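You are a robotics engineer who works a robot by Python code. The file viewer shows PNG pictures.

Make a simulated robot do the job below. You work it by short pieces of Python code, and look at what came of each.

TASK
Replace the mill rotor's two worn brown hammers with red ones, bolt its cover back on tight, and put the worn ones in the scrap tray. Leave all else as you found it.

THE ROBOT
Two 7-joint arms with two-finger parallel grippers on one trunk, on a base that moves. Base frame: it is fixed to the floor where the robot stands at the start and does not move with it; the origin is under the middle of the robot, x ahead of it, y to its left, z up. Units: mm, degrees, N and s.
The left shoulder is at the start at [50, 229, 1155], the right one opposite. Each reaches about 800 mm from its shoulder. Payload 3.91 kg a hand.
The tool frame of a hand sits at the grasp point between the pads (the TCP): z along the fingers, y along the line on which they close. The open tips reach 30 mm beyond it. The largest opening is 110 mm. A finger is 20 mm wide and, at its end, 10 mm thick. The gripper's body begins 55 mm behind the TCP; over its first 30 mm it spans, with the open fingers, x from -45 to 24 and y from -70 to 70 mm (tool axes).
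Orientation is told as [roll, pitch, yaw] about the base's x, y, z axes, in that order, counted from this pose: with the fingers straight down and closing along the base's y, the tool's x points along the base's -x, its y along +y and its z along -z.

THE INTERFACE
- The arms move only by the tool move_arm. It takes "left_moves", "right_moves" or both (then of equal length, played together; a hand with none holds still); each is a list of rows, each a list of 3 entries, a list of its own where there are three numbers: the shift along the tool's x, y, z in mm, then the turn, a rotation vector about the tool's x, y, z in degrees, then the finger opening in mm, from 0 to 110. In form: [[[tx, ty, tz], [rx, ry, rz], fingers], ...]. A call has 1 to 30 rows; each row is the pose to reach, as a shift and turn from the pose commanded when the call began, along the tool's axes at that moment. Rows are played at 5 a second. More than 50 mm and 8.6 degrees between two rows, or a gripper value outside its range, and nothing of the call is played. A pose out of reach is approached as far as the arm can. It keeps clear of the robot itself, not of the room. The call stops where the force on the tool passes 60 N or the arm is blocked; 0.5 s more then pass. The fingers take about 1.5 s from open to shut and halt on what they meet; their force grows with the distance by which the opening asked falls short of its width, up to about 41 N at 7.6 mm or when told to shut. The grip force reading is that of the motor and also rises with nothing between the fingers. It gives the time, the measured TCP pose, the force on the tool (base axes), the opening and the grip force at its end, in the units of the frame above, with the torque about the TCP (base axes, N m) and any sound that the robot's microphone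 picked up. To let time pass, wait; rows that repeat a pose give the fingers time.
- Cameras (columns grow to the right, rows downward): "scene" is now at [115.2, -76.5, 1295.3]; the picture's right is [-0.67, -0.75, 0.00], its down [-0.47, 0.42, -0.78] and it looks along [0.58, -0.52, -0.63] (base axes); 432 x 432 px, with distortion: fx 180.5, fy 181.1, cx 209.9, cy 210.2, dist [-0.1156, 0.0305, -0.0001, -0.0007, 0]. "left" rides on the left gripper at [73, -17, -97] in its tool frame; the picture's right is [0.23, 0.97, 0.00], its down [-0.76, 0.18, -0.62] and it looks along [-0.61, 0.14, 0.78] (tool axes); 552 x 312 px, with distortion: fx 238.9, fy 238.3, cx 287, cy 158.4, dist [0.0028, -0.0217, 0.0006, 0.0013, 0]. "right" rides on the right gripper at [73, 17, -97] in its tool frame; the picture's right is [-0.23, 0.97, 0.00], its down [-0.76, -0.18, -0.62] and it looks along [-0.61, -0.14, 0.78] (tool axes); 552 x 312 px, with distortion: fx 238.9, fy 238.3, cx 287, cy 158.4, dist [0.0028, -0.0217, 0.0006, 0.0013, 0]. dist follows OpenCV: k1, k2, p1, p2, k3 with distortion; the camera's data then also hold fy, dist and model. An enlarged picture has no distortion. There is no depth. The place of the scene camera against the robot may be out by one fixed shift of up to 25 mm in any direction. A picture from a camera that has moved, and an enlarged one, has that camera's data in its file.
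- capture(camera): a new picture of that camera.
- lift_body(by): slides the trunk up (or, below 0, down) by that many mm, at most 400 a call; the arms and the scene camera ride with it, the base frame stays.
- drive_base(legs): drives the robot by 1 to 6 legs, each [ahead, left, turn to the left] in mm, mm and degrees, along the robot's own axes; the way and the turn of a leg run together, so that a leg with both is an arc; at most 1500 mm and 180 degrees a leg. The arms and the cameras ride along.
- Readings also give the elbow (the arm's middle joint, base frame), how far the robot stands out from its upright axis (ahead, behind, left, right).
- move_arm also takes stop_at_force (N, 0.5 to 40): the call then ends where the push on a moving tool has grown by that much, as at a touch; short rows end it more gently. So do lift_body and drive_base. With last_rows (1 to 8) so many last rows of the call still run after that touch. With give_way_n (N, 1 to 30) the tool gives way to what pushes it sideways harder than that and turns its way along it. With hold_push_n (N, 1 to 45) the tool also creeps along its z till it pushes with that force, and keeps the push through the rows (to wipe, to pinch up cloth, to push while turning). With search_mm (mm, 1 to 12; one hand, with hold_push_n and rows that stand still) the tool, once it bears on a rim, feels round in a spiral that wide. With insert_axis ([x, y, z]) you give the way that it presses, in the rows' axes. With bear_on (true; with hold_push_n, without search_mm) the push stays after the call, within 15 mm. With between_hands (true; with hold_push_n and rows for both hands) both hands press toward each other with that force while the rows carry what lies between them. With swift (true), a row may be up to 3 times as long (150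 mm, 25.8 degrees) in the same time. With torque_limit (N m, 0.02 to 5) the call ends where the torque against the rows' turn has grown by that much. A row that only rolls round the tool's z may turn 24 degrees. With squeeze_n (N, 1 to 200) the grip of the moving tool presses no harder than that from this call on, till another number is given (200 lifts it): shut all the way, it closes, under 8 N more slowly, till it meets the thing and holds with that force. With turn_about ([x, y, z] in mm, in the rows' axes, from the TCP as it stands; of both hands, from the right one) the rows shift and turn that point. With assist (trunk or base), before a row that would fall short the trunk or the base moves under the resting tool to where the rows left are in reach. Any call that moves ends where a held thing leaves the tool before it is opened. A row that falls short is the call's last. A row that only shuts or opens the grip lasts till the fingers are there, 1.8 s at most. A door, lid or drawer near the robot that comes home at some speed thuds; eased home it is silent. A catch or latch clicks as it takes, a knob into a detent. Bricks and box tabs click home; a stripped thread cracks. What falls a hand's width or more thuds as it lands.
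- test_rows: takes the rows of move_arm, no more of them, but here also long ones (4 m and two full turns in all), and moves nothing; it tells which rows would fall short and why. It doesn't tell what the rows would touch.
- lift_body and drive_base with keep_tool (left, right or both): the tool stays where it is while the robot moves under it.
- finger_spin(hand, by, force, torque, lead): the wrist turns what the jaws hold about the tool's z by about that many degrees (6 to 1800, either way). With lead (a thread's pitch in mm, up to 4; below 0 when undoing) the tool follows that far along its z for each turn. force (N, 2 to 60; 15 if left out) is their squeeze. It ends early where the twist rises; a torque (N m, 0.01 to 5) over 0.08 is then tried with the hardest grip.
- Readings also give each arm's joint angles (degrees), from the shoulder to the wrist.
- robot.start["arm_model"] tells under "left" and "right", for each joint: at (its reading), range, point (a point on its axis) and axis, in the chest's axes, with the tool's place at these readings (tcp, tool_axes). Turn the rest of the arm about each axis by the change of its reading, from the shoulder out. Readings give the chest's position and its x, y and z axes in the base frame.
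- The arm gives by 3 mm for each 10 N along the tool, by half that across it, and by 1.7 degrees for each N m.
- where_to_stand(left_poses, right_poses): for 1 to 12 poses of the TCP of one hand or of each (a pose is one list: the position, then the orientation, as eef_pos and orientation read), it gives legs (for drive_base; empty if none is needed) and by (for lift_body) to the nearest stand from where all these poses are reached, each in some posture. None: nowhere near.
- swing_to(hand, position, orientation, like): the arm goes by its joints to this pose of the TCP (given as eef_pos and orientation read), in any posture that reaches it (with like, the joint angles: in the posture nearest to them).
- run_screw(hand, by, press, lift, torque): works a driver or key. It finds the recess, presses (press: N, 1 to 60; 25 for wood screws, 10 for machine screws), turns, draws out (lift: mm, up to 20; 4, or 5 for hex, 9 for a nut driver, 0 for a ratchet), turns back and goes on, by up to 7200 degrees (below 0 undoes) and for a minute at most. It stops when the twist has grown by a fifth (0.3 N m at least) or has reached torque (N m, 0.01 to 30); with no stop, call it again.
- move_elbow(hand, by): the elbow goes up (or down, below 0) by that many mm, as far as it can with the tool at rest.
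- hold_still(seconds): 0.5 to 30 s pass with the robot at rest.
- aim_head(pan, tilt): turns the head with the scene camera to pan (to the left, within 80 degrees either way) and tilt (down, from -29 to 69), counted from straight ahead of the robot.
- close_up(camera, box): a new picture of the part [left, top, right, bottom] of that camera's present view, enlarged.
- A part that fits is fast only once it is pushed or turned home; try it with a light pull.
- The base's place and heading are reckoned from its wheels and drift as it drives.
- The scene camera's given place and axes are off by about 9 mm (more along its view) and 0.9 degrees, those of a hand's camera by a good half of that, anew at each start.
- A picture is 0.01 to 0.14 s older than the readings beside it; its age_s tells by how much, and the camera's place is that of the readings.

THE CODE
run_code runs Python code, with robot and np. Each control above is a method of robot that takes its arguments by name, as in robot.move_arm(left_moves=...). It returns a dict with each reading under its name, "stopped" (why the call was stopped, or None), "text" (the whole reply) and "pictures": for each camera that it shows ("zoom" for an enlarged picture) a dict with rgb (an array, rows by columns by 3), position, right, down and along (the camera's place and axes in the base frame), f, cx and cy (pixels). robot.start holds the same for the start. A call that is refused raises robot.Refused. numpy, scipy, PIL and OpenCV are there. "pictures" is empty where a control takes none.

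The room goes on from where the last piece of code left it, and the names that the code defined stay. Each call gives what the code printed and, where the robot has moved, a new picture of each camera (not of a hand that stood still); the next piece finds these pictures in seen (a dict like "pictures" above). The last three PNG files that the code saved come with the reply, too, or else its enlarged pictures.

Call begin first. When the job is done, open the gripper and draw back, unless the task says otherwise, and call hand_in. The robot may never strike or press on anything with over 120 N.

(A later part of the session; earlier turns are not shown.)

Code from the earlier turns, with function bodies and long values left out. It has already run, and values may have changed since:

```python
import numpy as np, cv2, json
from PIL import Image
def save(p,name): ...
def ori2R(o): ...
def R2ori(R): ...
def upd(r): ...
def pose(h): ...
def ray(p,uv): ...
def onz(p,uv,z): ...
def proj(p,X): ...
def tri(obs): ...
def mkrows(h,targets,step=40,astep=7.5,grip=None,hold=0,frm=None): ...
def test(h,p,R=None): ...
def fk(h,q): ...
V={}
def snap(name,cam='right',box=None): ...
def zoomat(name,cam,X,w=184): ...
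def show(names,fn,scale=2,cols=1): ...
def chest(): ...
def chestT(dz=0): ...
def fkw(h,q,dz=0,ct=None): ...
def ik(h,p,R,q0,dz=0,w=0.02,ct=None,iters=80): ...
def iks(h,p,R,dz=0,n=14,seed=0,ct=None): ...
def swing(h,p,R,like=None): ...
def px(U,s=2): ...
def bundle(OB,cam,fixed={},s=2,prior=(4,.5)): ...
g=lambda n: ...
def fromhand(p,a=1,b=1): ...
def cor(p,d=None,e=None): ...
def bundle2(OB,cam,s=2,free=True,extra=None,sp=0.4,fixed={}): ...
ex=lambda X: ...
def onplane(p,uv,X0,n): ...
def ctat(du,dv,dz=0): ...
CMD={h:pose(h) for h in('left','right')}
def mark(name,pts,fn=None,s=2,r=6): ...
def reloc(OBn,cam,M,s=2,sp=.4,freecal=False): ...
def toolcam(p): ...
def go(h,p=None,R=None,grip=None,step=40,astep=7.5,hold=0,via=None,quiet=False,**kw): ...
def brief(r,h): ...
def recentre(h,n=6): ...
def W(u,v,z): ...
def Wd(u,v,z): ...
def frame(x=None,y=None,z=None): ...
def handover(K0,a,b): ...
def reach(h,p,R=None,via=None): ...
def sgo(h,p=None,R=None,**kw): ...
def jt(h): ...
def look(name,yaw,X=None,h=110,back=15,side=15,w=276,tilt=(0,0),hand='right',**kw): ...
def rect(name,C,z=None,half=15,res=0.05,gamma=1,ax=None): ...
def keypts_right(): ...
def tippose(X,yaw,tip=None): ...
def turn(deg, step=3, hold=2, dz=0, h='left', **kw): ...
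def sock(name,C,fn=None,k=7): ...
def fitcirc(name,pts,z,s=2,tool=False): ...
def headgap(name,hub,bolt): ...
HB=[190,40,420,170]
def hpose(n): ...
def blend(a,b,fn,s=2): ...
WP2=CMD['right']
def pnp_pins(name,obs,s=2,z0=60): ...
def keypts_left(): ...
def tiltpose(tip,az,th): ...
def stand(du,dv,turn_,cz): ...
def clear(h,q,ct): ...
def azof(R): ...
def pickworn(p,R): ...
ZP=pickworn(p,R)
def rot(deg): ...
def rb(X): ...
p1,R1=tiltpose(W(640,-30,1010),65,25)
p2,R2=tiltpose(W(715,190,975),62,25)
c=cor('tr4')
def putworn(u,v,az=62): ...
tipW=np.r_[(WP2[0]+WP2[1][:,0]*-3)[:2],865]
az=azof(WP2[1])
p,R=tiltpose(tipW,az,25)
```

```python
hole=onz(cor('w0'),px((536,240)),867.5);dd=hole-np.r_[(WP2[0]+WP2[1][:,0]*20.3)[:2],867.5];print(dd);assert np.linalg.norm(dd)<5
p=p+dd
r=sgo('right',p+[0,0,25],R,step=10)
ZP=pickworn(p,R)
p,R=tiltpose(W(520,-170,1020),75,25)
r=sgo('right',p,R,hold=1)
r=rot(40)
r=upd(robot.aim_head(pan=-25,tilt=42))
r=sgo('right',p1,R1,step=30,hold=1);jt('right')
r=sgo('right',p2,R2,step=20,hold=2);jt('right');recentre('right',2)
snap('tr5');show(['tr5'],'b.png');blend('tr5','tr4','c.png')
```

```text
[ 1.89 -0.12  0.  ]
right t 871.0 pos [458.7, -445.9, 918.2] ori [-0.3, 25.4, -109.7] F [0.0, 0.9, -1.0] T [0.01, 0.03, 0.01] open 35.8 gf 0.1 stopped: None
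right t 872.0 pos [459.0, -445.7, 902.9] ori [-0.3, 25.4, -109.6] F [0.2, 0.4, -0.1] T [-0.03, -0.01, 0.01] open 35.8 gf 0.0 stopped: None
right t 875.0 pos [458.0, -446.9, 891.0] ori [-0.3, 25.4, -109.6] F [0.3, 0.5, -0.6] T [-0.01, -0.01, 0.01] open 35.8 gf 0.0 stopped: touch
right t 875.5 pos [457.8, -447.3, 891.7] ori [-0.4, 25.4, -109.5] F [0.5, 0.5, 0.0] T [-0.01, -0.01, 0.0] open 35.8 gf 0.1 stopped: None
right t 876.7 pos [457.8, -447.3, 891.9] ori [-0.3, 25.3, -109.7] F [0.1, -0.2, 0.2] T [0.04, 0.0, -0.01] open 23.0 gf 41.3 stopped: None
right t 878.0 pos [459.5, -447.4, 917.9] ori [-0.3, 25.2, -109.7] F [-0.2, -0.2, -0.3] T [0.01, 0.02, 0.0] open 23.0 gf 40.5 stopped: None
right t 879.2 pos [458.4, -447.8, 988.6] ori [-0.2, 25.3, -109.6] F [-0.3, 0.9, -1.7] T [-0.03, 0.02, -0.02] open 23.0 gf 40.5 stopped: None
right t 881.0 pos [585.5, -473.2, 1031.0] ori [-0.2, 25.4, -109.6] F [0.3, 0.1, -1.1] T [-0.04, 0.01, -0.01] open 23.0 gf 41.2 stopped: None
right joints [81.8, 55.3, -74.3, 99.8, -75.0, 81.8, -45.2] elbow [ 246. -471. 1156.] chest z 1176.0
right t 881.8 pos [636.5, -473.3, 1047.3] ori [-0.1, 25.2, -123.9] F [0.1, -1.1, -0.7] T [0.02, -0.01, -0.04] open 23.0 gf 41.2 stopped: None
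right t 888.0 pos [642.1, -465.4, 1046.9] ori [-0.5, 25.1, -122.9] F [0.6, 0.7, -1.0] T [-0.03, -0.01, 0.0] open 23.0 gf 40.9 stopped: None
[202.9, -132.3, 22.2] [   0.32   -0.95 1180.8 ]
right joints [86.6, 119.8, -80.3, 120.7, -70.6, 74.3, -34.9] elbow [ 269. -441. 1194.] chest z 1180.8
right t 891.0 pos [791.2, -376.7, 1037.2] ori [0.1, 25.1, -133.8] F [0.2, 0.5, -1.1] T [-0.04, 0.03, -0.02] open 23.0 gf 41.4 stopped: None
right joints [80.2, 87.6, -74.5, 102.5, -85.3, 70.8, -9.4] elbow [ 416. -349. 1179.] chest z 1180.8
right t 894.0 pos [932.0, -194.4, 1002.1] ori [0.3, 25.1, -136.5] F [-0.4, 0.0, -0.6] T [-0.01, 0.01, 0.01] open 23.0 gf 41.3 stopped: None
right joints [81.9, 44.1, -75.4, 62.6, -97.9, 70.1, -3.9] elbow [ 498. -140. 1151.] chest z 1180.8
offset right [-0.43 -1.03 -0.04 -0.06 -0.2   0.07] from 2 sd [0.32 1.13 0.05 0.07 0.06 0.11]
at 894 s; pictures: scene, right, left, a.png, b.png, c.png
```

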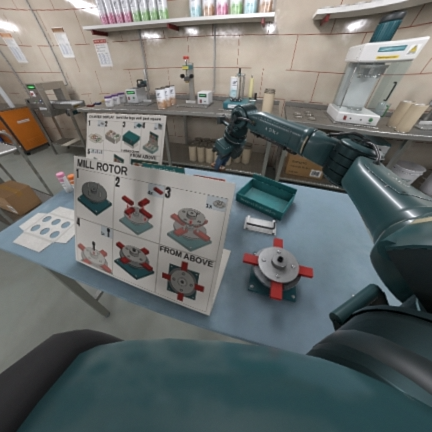

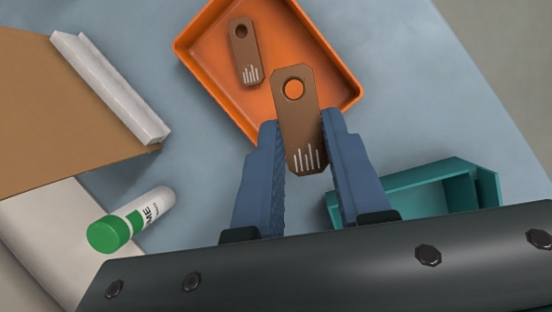

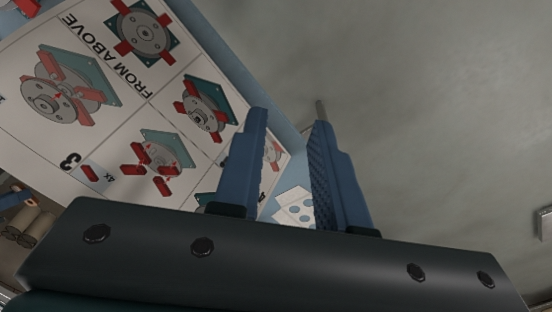

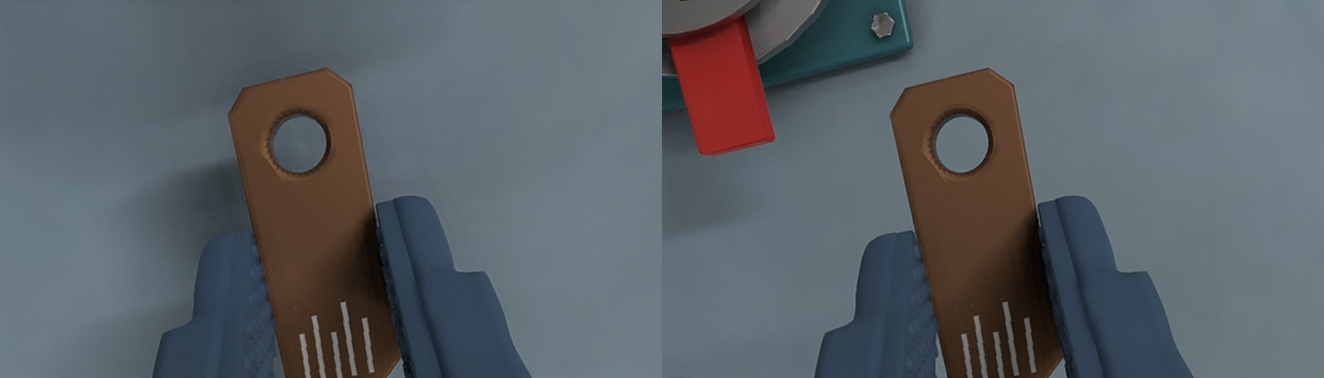

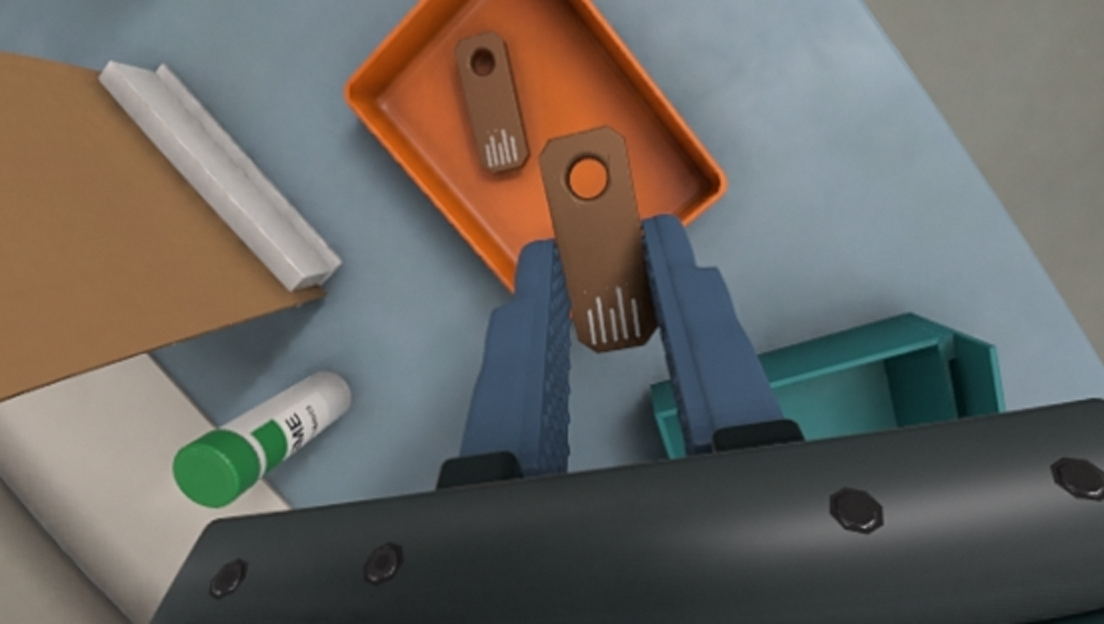

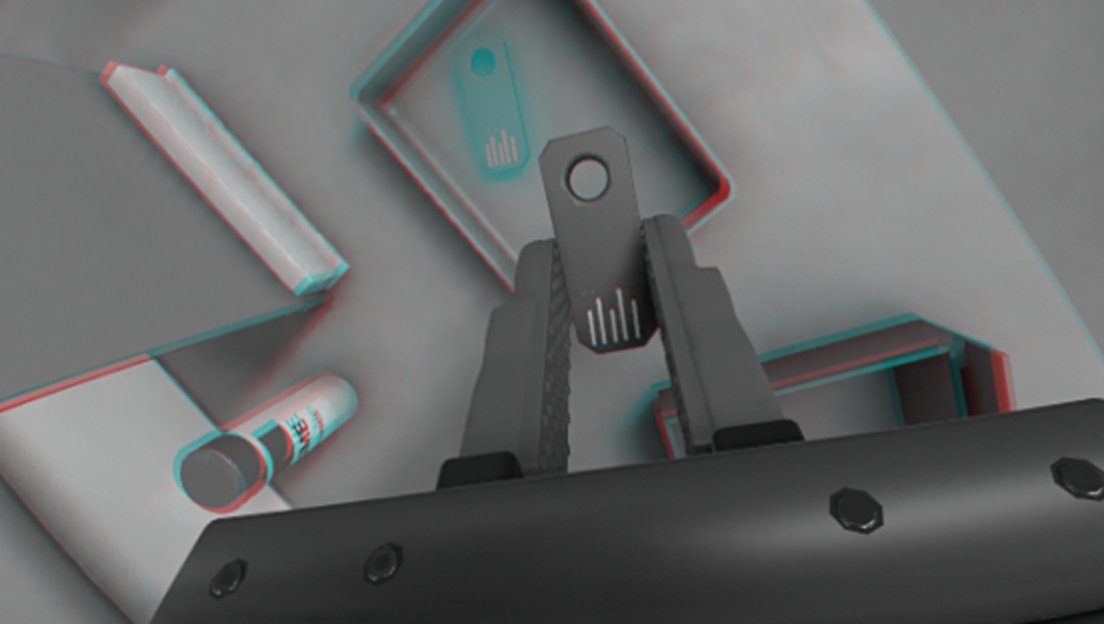

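```python
r=robot.hold_still(seconds=0.5)
print(r['text'])
```

```text
t: 894.5
left_eef_pos: [401.6, 90.8, 1208.6]
left_orientation: [-0.1, 0.1, 22.6]
left_force: [0.2, -0.5, 0.5]
left_mean force: [-0.15, -0.39, 0.08]
left_wrist_torque: [0.0, 0.01, 0.01]
left_opening: 26.3
left_grip_force: 0.0
left_joint angles: [121.6, 41.4, -75.2, 123.2, -49.3, 104.3, -89.5]
left_elbow: [282.3, 352.4, 1312.6]
right_eef_pos: [931.9, -194.3, 1001.8]
right_orientation: [0.4, 25.1, -136.6]
right_force: [0.4, -0.2, -0.8]
right_mean force: [-0.29, -0.42, -0.76]
right_wrist_torque: [0.01, 0.04, 0.01]
right_opening: 23.0
right_grip_force: 41.5
right_joint angles: [81.9, 44.2, -75.4, 62.6, -97.9, 70.2, -3.9]
right_elbow: [629.6, -426.3, 1151.0]
trunk travel left (down, up): [-400.0, 103.0]
robot x, y, heading: [202.9, -132.3, 22.2]
stands out: [696.0, 295.0, 484.0, 496.0]
chest position: [204.0, -134.0, 1180.8]
chest axes: [[0.9245, 0.3812, -0.0001], [-0.3812, 0.9245, 0.0001], [0.0001, 0.0, 1.0]]
head pan, tilt: [-25.0, 42.0]
at 894 s; pictures: scene
```

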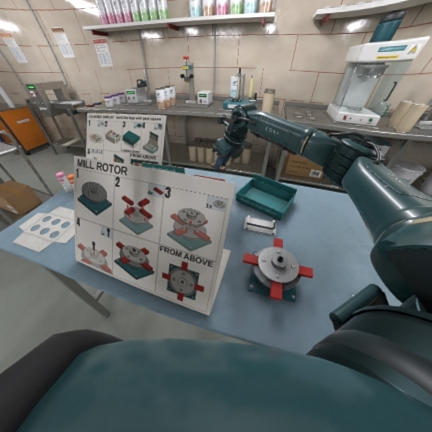

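```python
snap('tr6','right');
show(['tr6'],'a.png')
```

```text
at 894 s; pictures: a.png
```

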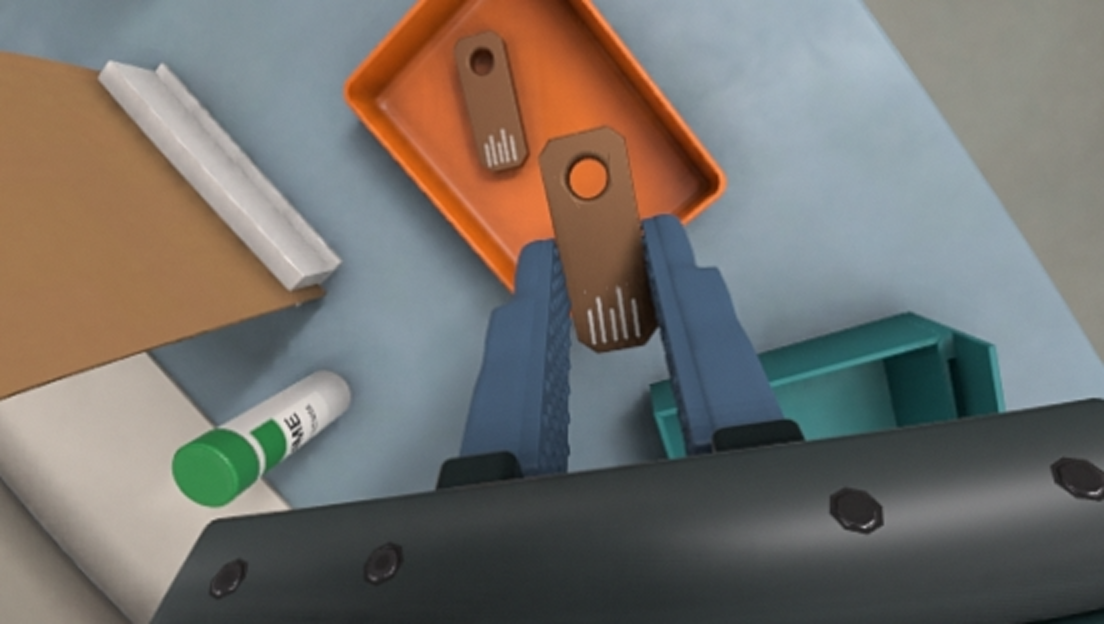

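```python
print(ZP)
def foot(u,v,az,z=864):
    c=np.array([u,v],float); d=np.array([np.cos(np.radians(az)),np.sin(np.radians(az))]); n=np.array([-d[1],d[0]])
    pts=[]
    for a,b in [(0,0),(0,25),(0,-25),(-12,25),(-12,-25),(50,12),(50,-12),(-15,0)]:
        q=c+a*d+b*n; pts.append(W(q[0],q[1],z))
    return np.array(pts)
mark('tr6',foot(731,221,62),'a.png',r=4)
```

```text
891.8
at 894 s; pictures: a.png
```

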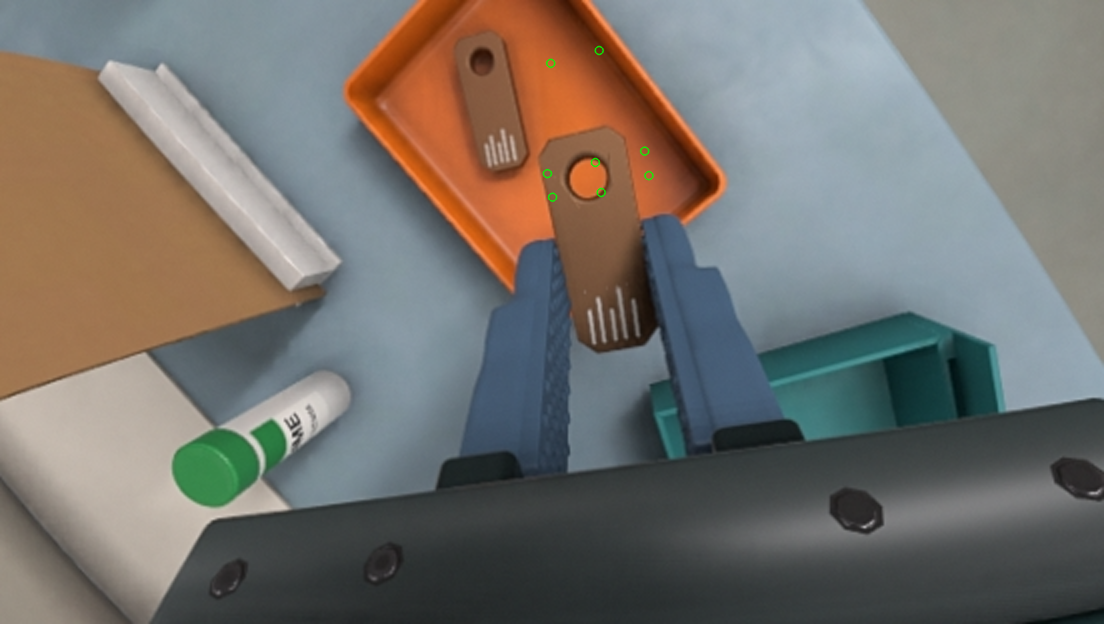

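```python
putworn(729,220)
```

```text
right t 895.7 pos [955.4, -168.1, 964.9] ori [0.4, 25.1, -136.6] F [-0.7, -1.2, -1.0] T [0.02, -0.02, -0.03] open 23.0 gf 41.3 stopped: None
right t 899.1 pos [954.7, -166.8, 906.9] ori [0.3, 25.1, -136.6] F [0.6, 0.7, -1.1] T [-0.01, -0.02, -0.02] open 23.0 gf 41.4 stopped: None
right joints [75.1, 33.5, -79.4, 45.1, -95.7, 58.2, -11.5] elbow [ 486.  -81. 1118.] chest z 1185.1
right t 902.3 pos [955.4, -167.0, 896.3] ori [-0.1, 25.0, -137.2] F [-0.3, 0.2, 0.4] T [0.06, 0.0, 0.04] open 23.0 gf 40.8 stopped: touch
height over table 4.5
right t 903.4 pos [955.5, -167.1, 896.3] ori [-0.1, 25.1, -136.6] F [-0.3, 0.7, 0.3] T [-0.02, 0.01, 0.01] open 29.8 gf 0.1 stopped: None
right t 905.3 pos [955.4, -167.7, 921.6] ori [-0.2, 25.1, -136.8] F [-0.7, -0.7, 0.9] T [-0.03, 0.01, 0.01] open 29.8 gf 0.0 stopped: None
right t 906.8 pos [957.0, -167.8, 997.8] ori [-0.1, 25.1, -136.8] F [0.5, 1.0, 0.3] T [0.0, 0.01, 0.01] open 29.8 gf 0.1 stopped: None
at 907 s; pictures: scene, right, a.png, b.png
```

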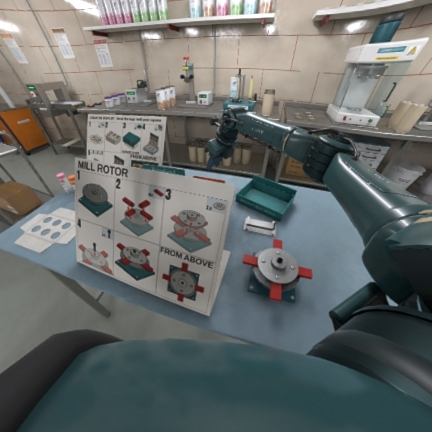

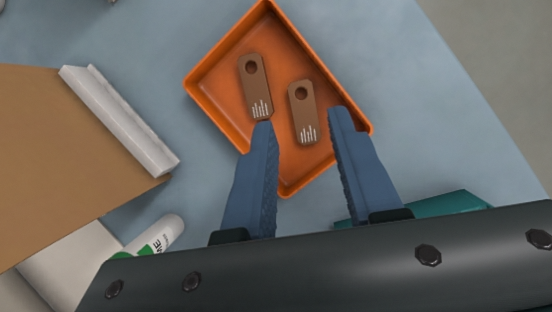

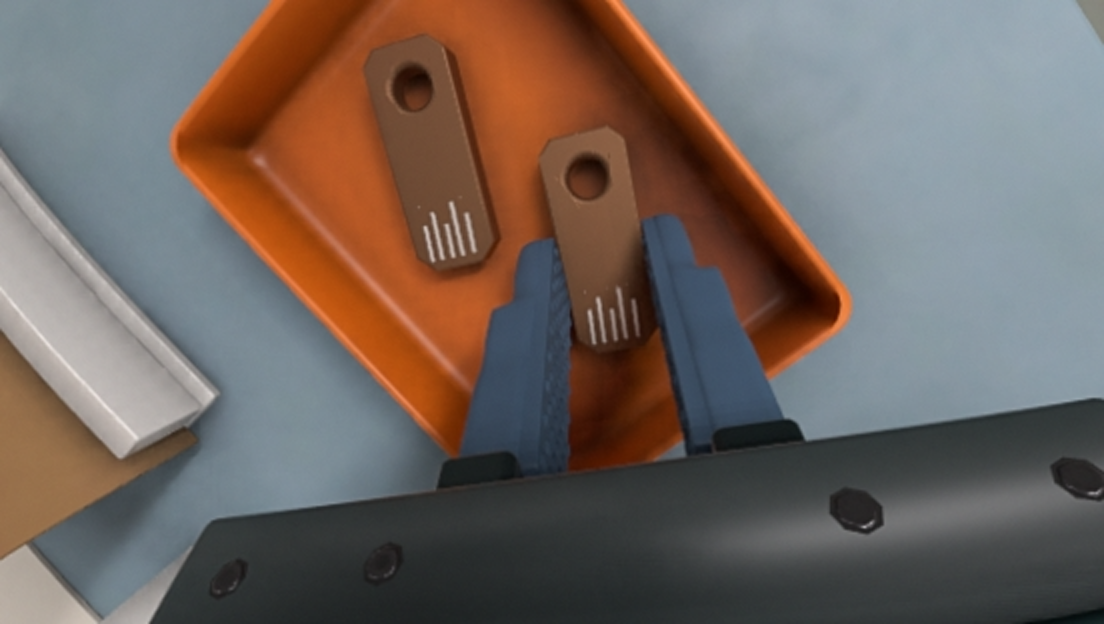

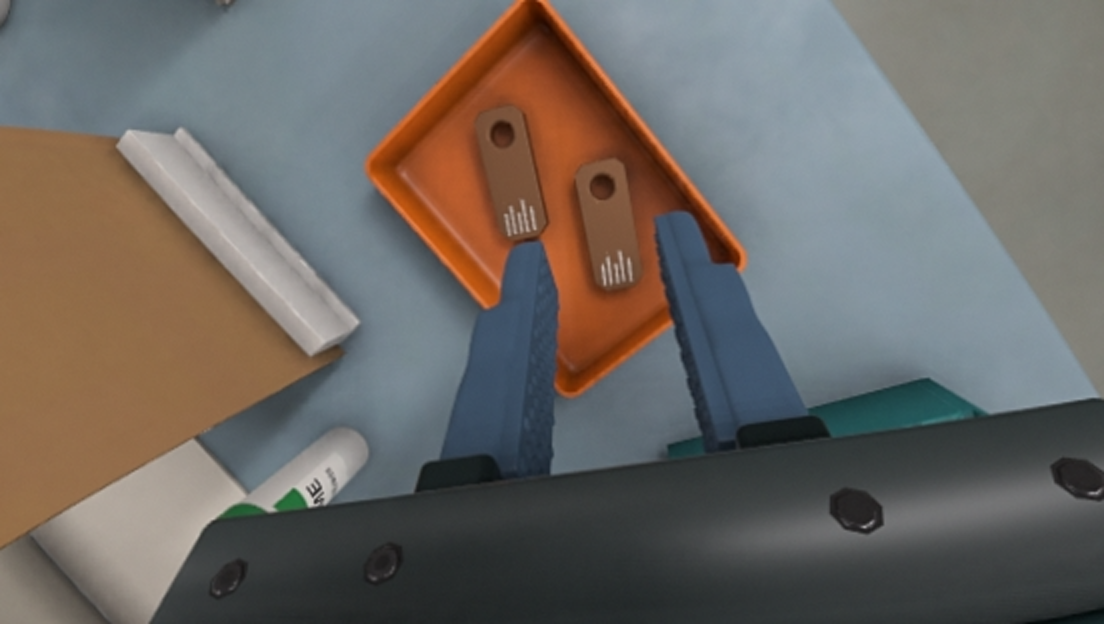

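```python
r=sgo('right',p2,R2,step=25)
assert not r['stopped']
r=sgo('right',p1,R1,step=25)
assert not r['stopped']
p,R=tiltpose(W(530,-150,1020),75,25)
r=sgo('right',p,R,step=30)
jt('right')
```

```text
right t 907.7 pos [931.8, -191.5, 1003.0] ori [-0.1, 25.2, -136.8] F [-0.3, 0.2, 0.0] T [-0.06, 0.01, -0.01] open 29.8 gf 0.1 stopped: None
right t 910.1 pos [790.7, -376.3, 1036.8] ori [-0.2, 25.2, -134.1] F [-0.2, -0.2, -0.2] T [0.02, -0.02, -0.02] open 29.8 gf 0.0 stopped: None
right t 911.8 pos [649.1, -453.8, 1047.6] ori [0.0, 25.1, -124.0] F [-0.7, -0.1, -0.2] T [0.03, -0.01, 0.01] open 29.8 gf 0.1 stopped: None
right joints [82.6, 118.3, -78.6, 121.7, -71.6, 70.6, -31.7] elbow [ 280. -438. 1207.] chest z 1185.5
at 912 s; pictures: scene, right
```

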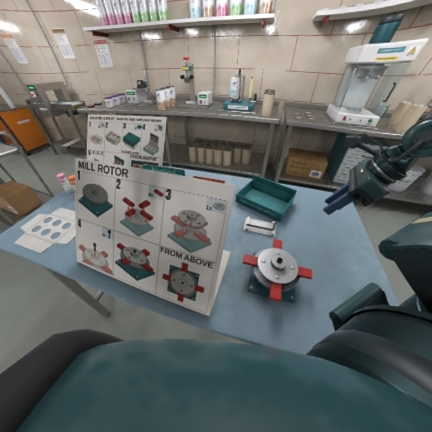

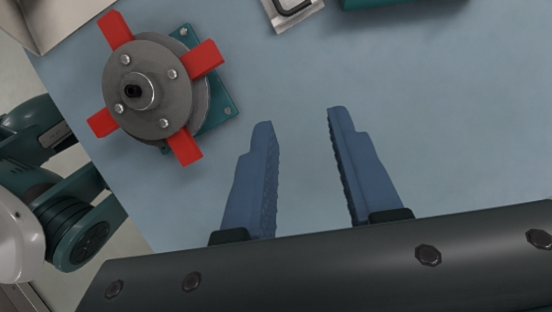

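```python
snap('f1','right',[70,0,260,180]);snap('f2','scene',[230,165,330,310]);snap('f3','scene',[70,150,240,320])
for n,f in [('f1','a.png'),('f2','b.png'),('f3','c.png')]:
    Image.fromarray(V[n]['rgb']).save(f)
```

```text
at 912 s; pictures: a.png, b.png, c.png
```

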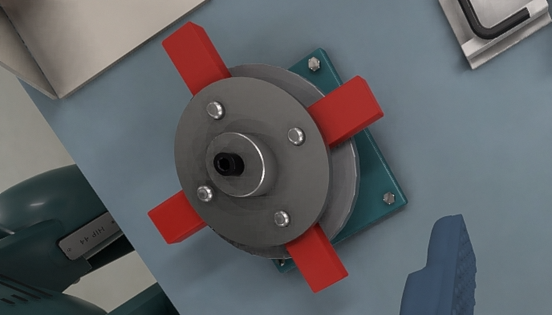

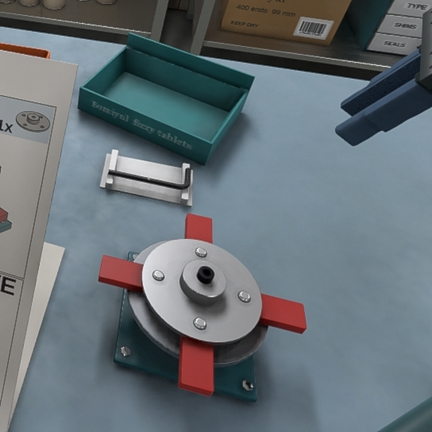

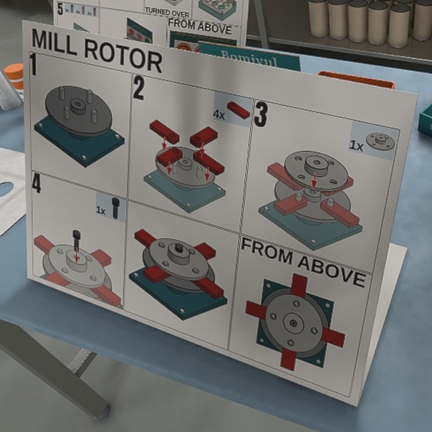

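```python
r=rot(-40)
print(r['stopped'])
r=go('left',grip=110,hold=5)
r=go('right',grip=110,hold=5)
r=upd(robot.aim_head(pan=-5,tilt=48))
print(r['text'])
```

```text
right t 917.8 pos [645.8, -458.1, 1047.6] ori [-0.4, 24.9, -124.7] F [0.0, -0.9, 0.3] T [-0.02, -0.05, -0.03] open 29.8 gf 0.1 stopped: None
[202.5, -136.1, -18.2] [   0.16   -0.47 1185.5 ]
right joints [82.2, 46.3, -72.7, 92.0, -82.7, 80.2, -29.0] elbow [ 279. -438. 1161.] chest z 1185.5
None
left t 920.1 pos [501.9, -91.8, 1209.2] ori [-0.1, -0.1, -18.0] F [0.0, 0.7, 0.4] T [0.01, 0.03, 0.02] open 110.0 gf 0.1 stopped: None
right t 922.5 pos [645.7, -458.3, 1047.5] ori [-0.4, 24.9, -124.7] F [-0.4, -0.1, 0.3] T [0.0, -0.01, 0.01] open 110.2 gf 0.1 stopped: None
t: 923.8
left_eef_pos: [501.9, -91.8, 1209.1]
left_orientation: [-0.1, -0.1, -18.0]
left_force: [-0.2, -0.5, 1.2]
left_wrist_torque: [0.01, 0.0, 0.03]
left_opening: 110.0
left_grip_force: 0.0
left_joint angles: [121.1, 41.6, -75.5, 124.0, -49.9, 103.7, -89.3]
left_elbow: [580.5, 186.2, 1313.9]
right_eef_pos: [645.7, -458.3, 1047.5]
right_orientation: [-0.4, 24.9, -124.7]
right_force: [0.0, -0.2, 0.2]
right_wrist_torque: [0.04, 0.0, -0.01]
right_opening: 110.2
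right_grip_force: 0.1
right_joint angles: [82.2, 46.3, -72.7, 92.0, -82.7, 80.2, -28.9]
right_elbow: [327.3, -637.8, 1161.4]
trunk travel left (down, up): [-405.0, 98.0]
robot x, y, heading: [202.5, -136.1, -18.2]
stands out: [592.0, 295.0, 485.0, 510.0]
chest position: [203.9, -133.5, 1185.5]
chest axes: [[0.9503, -0.3114, 0.0], [0.3114, 0.9503, 0.0], [0.0, 0.0, 1.0]]
head pan, tilt: [-4.9, 47.9]
at 924 s; pictures: scene, right, left
```

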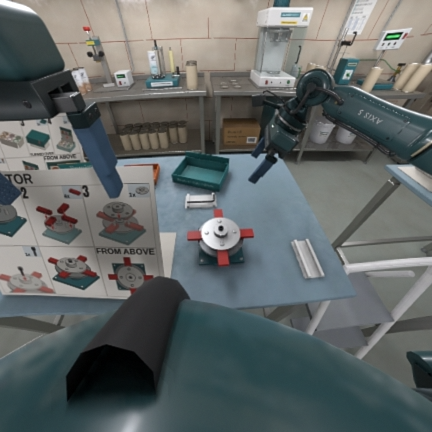

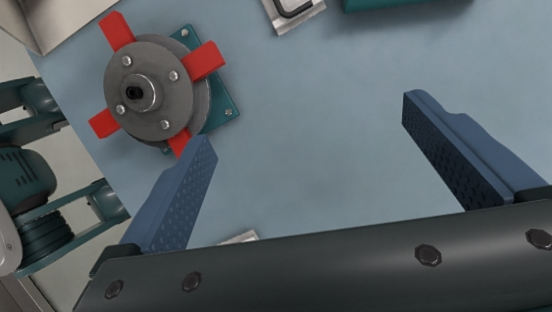

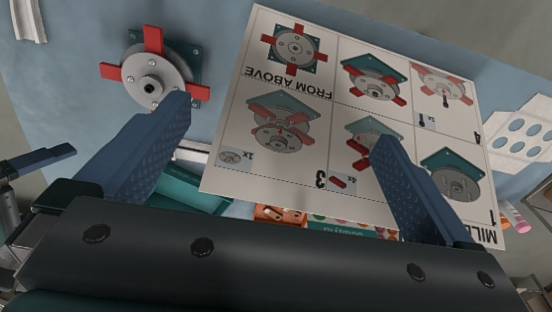

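```python
r=upd(robot.lift_body(by=60)); print(r['stopped'], r['left_eef_pos'], r['right_eef_pos'])
snap('g1','scene',[160,140,340,310]);snap('g2','left',[230,170,350,250])
for n,f in [('g1','a.png'),('g2','b.png')]:
    Image.fromarray(V[n]['rgb']).save(f)
```

```text
None [500.3, -93.0, 1268.8] [647.3, -459.2, 1107.0]
at 925 s; pictures: scene, right, left, a.png, b.png
```

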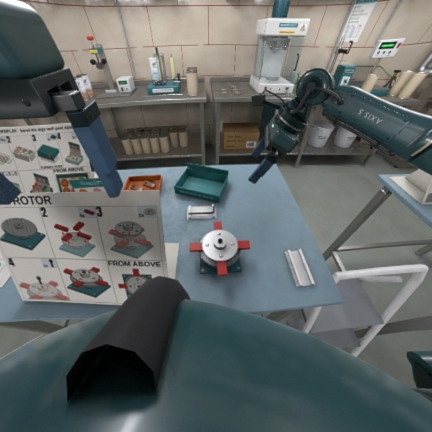

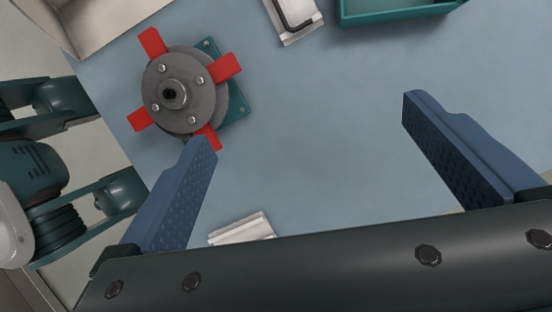

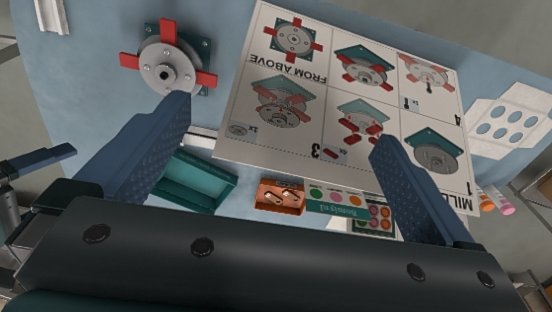

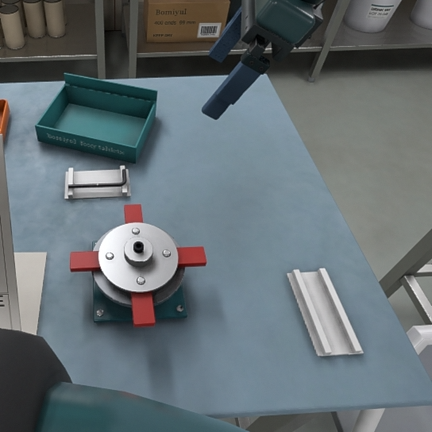

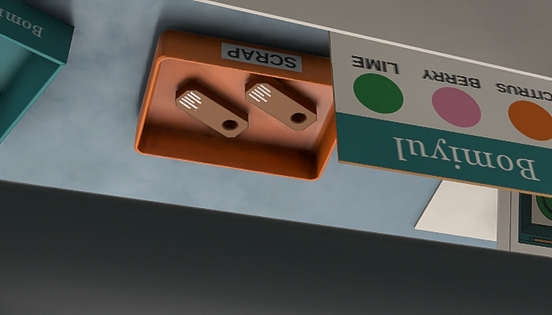

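Request:
hand_in()

```text
Handed in.
```

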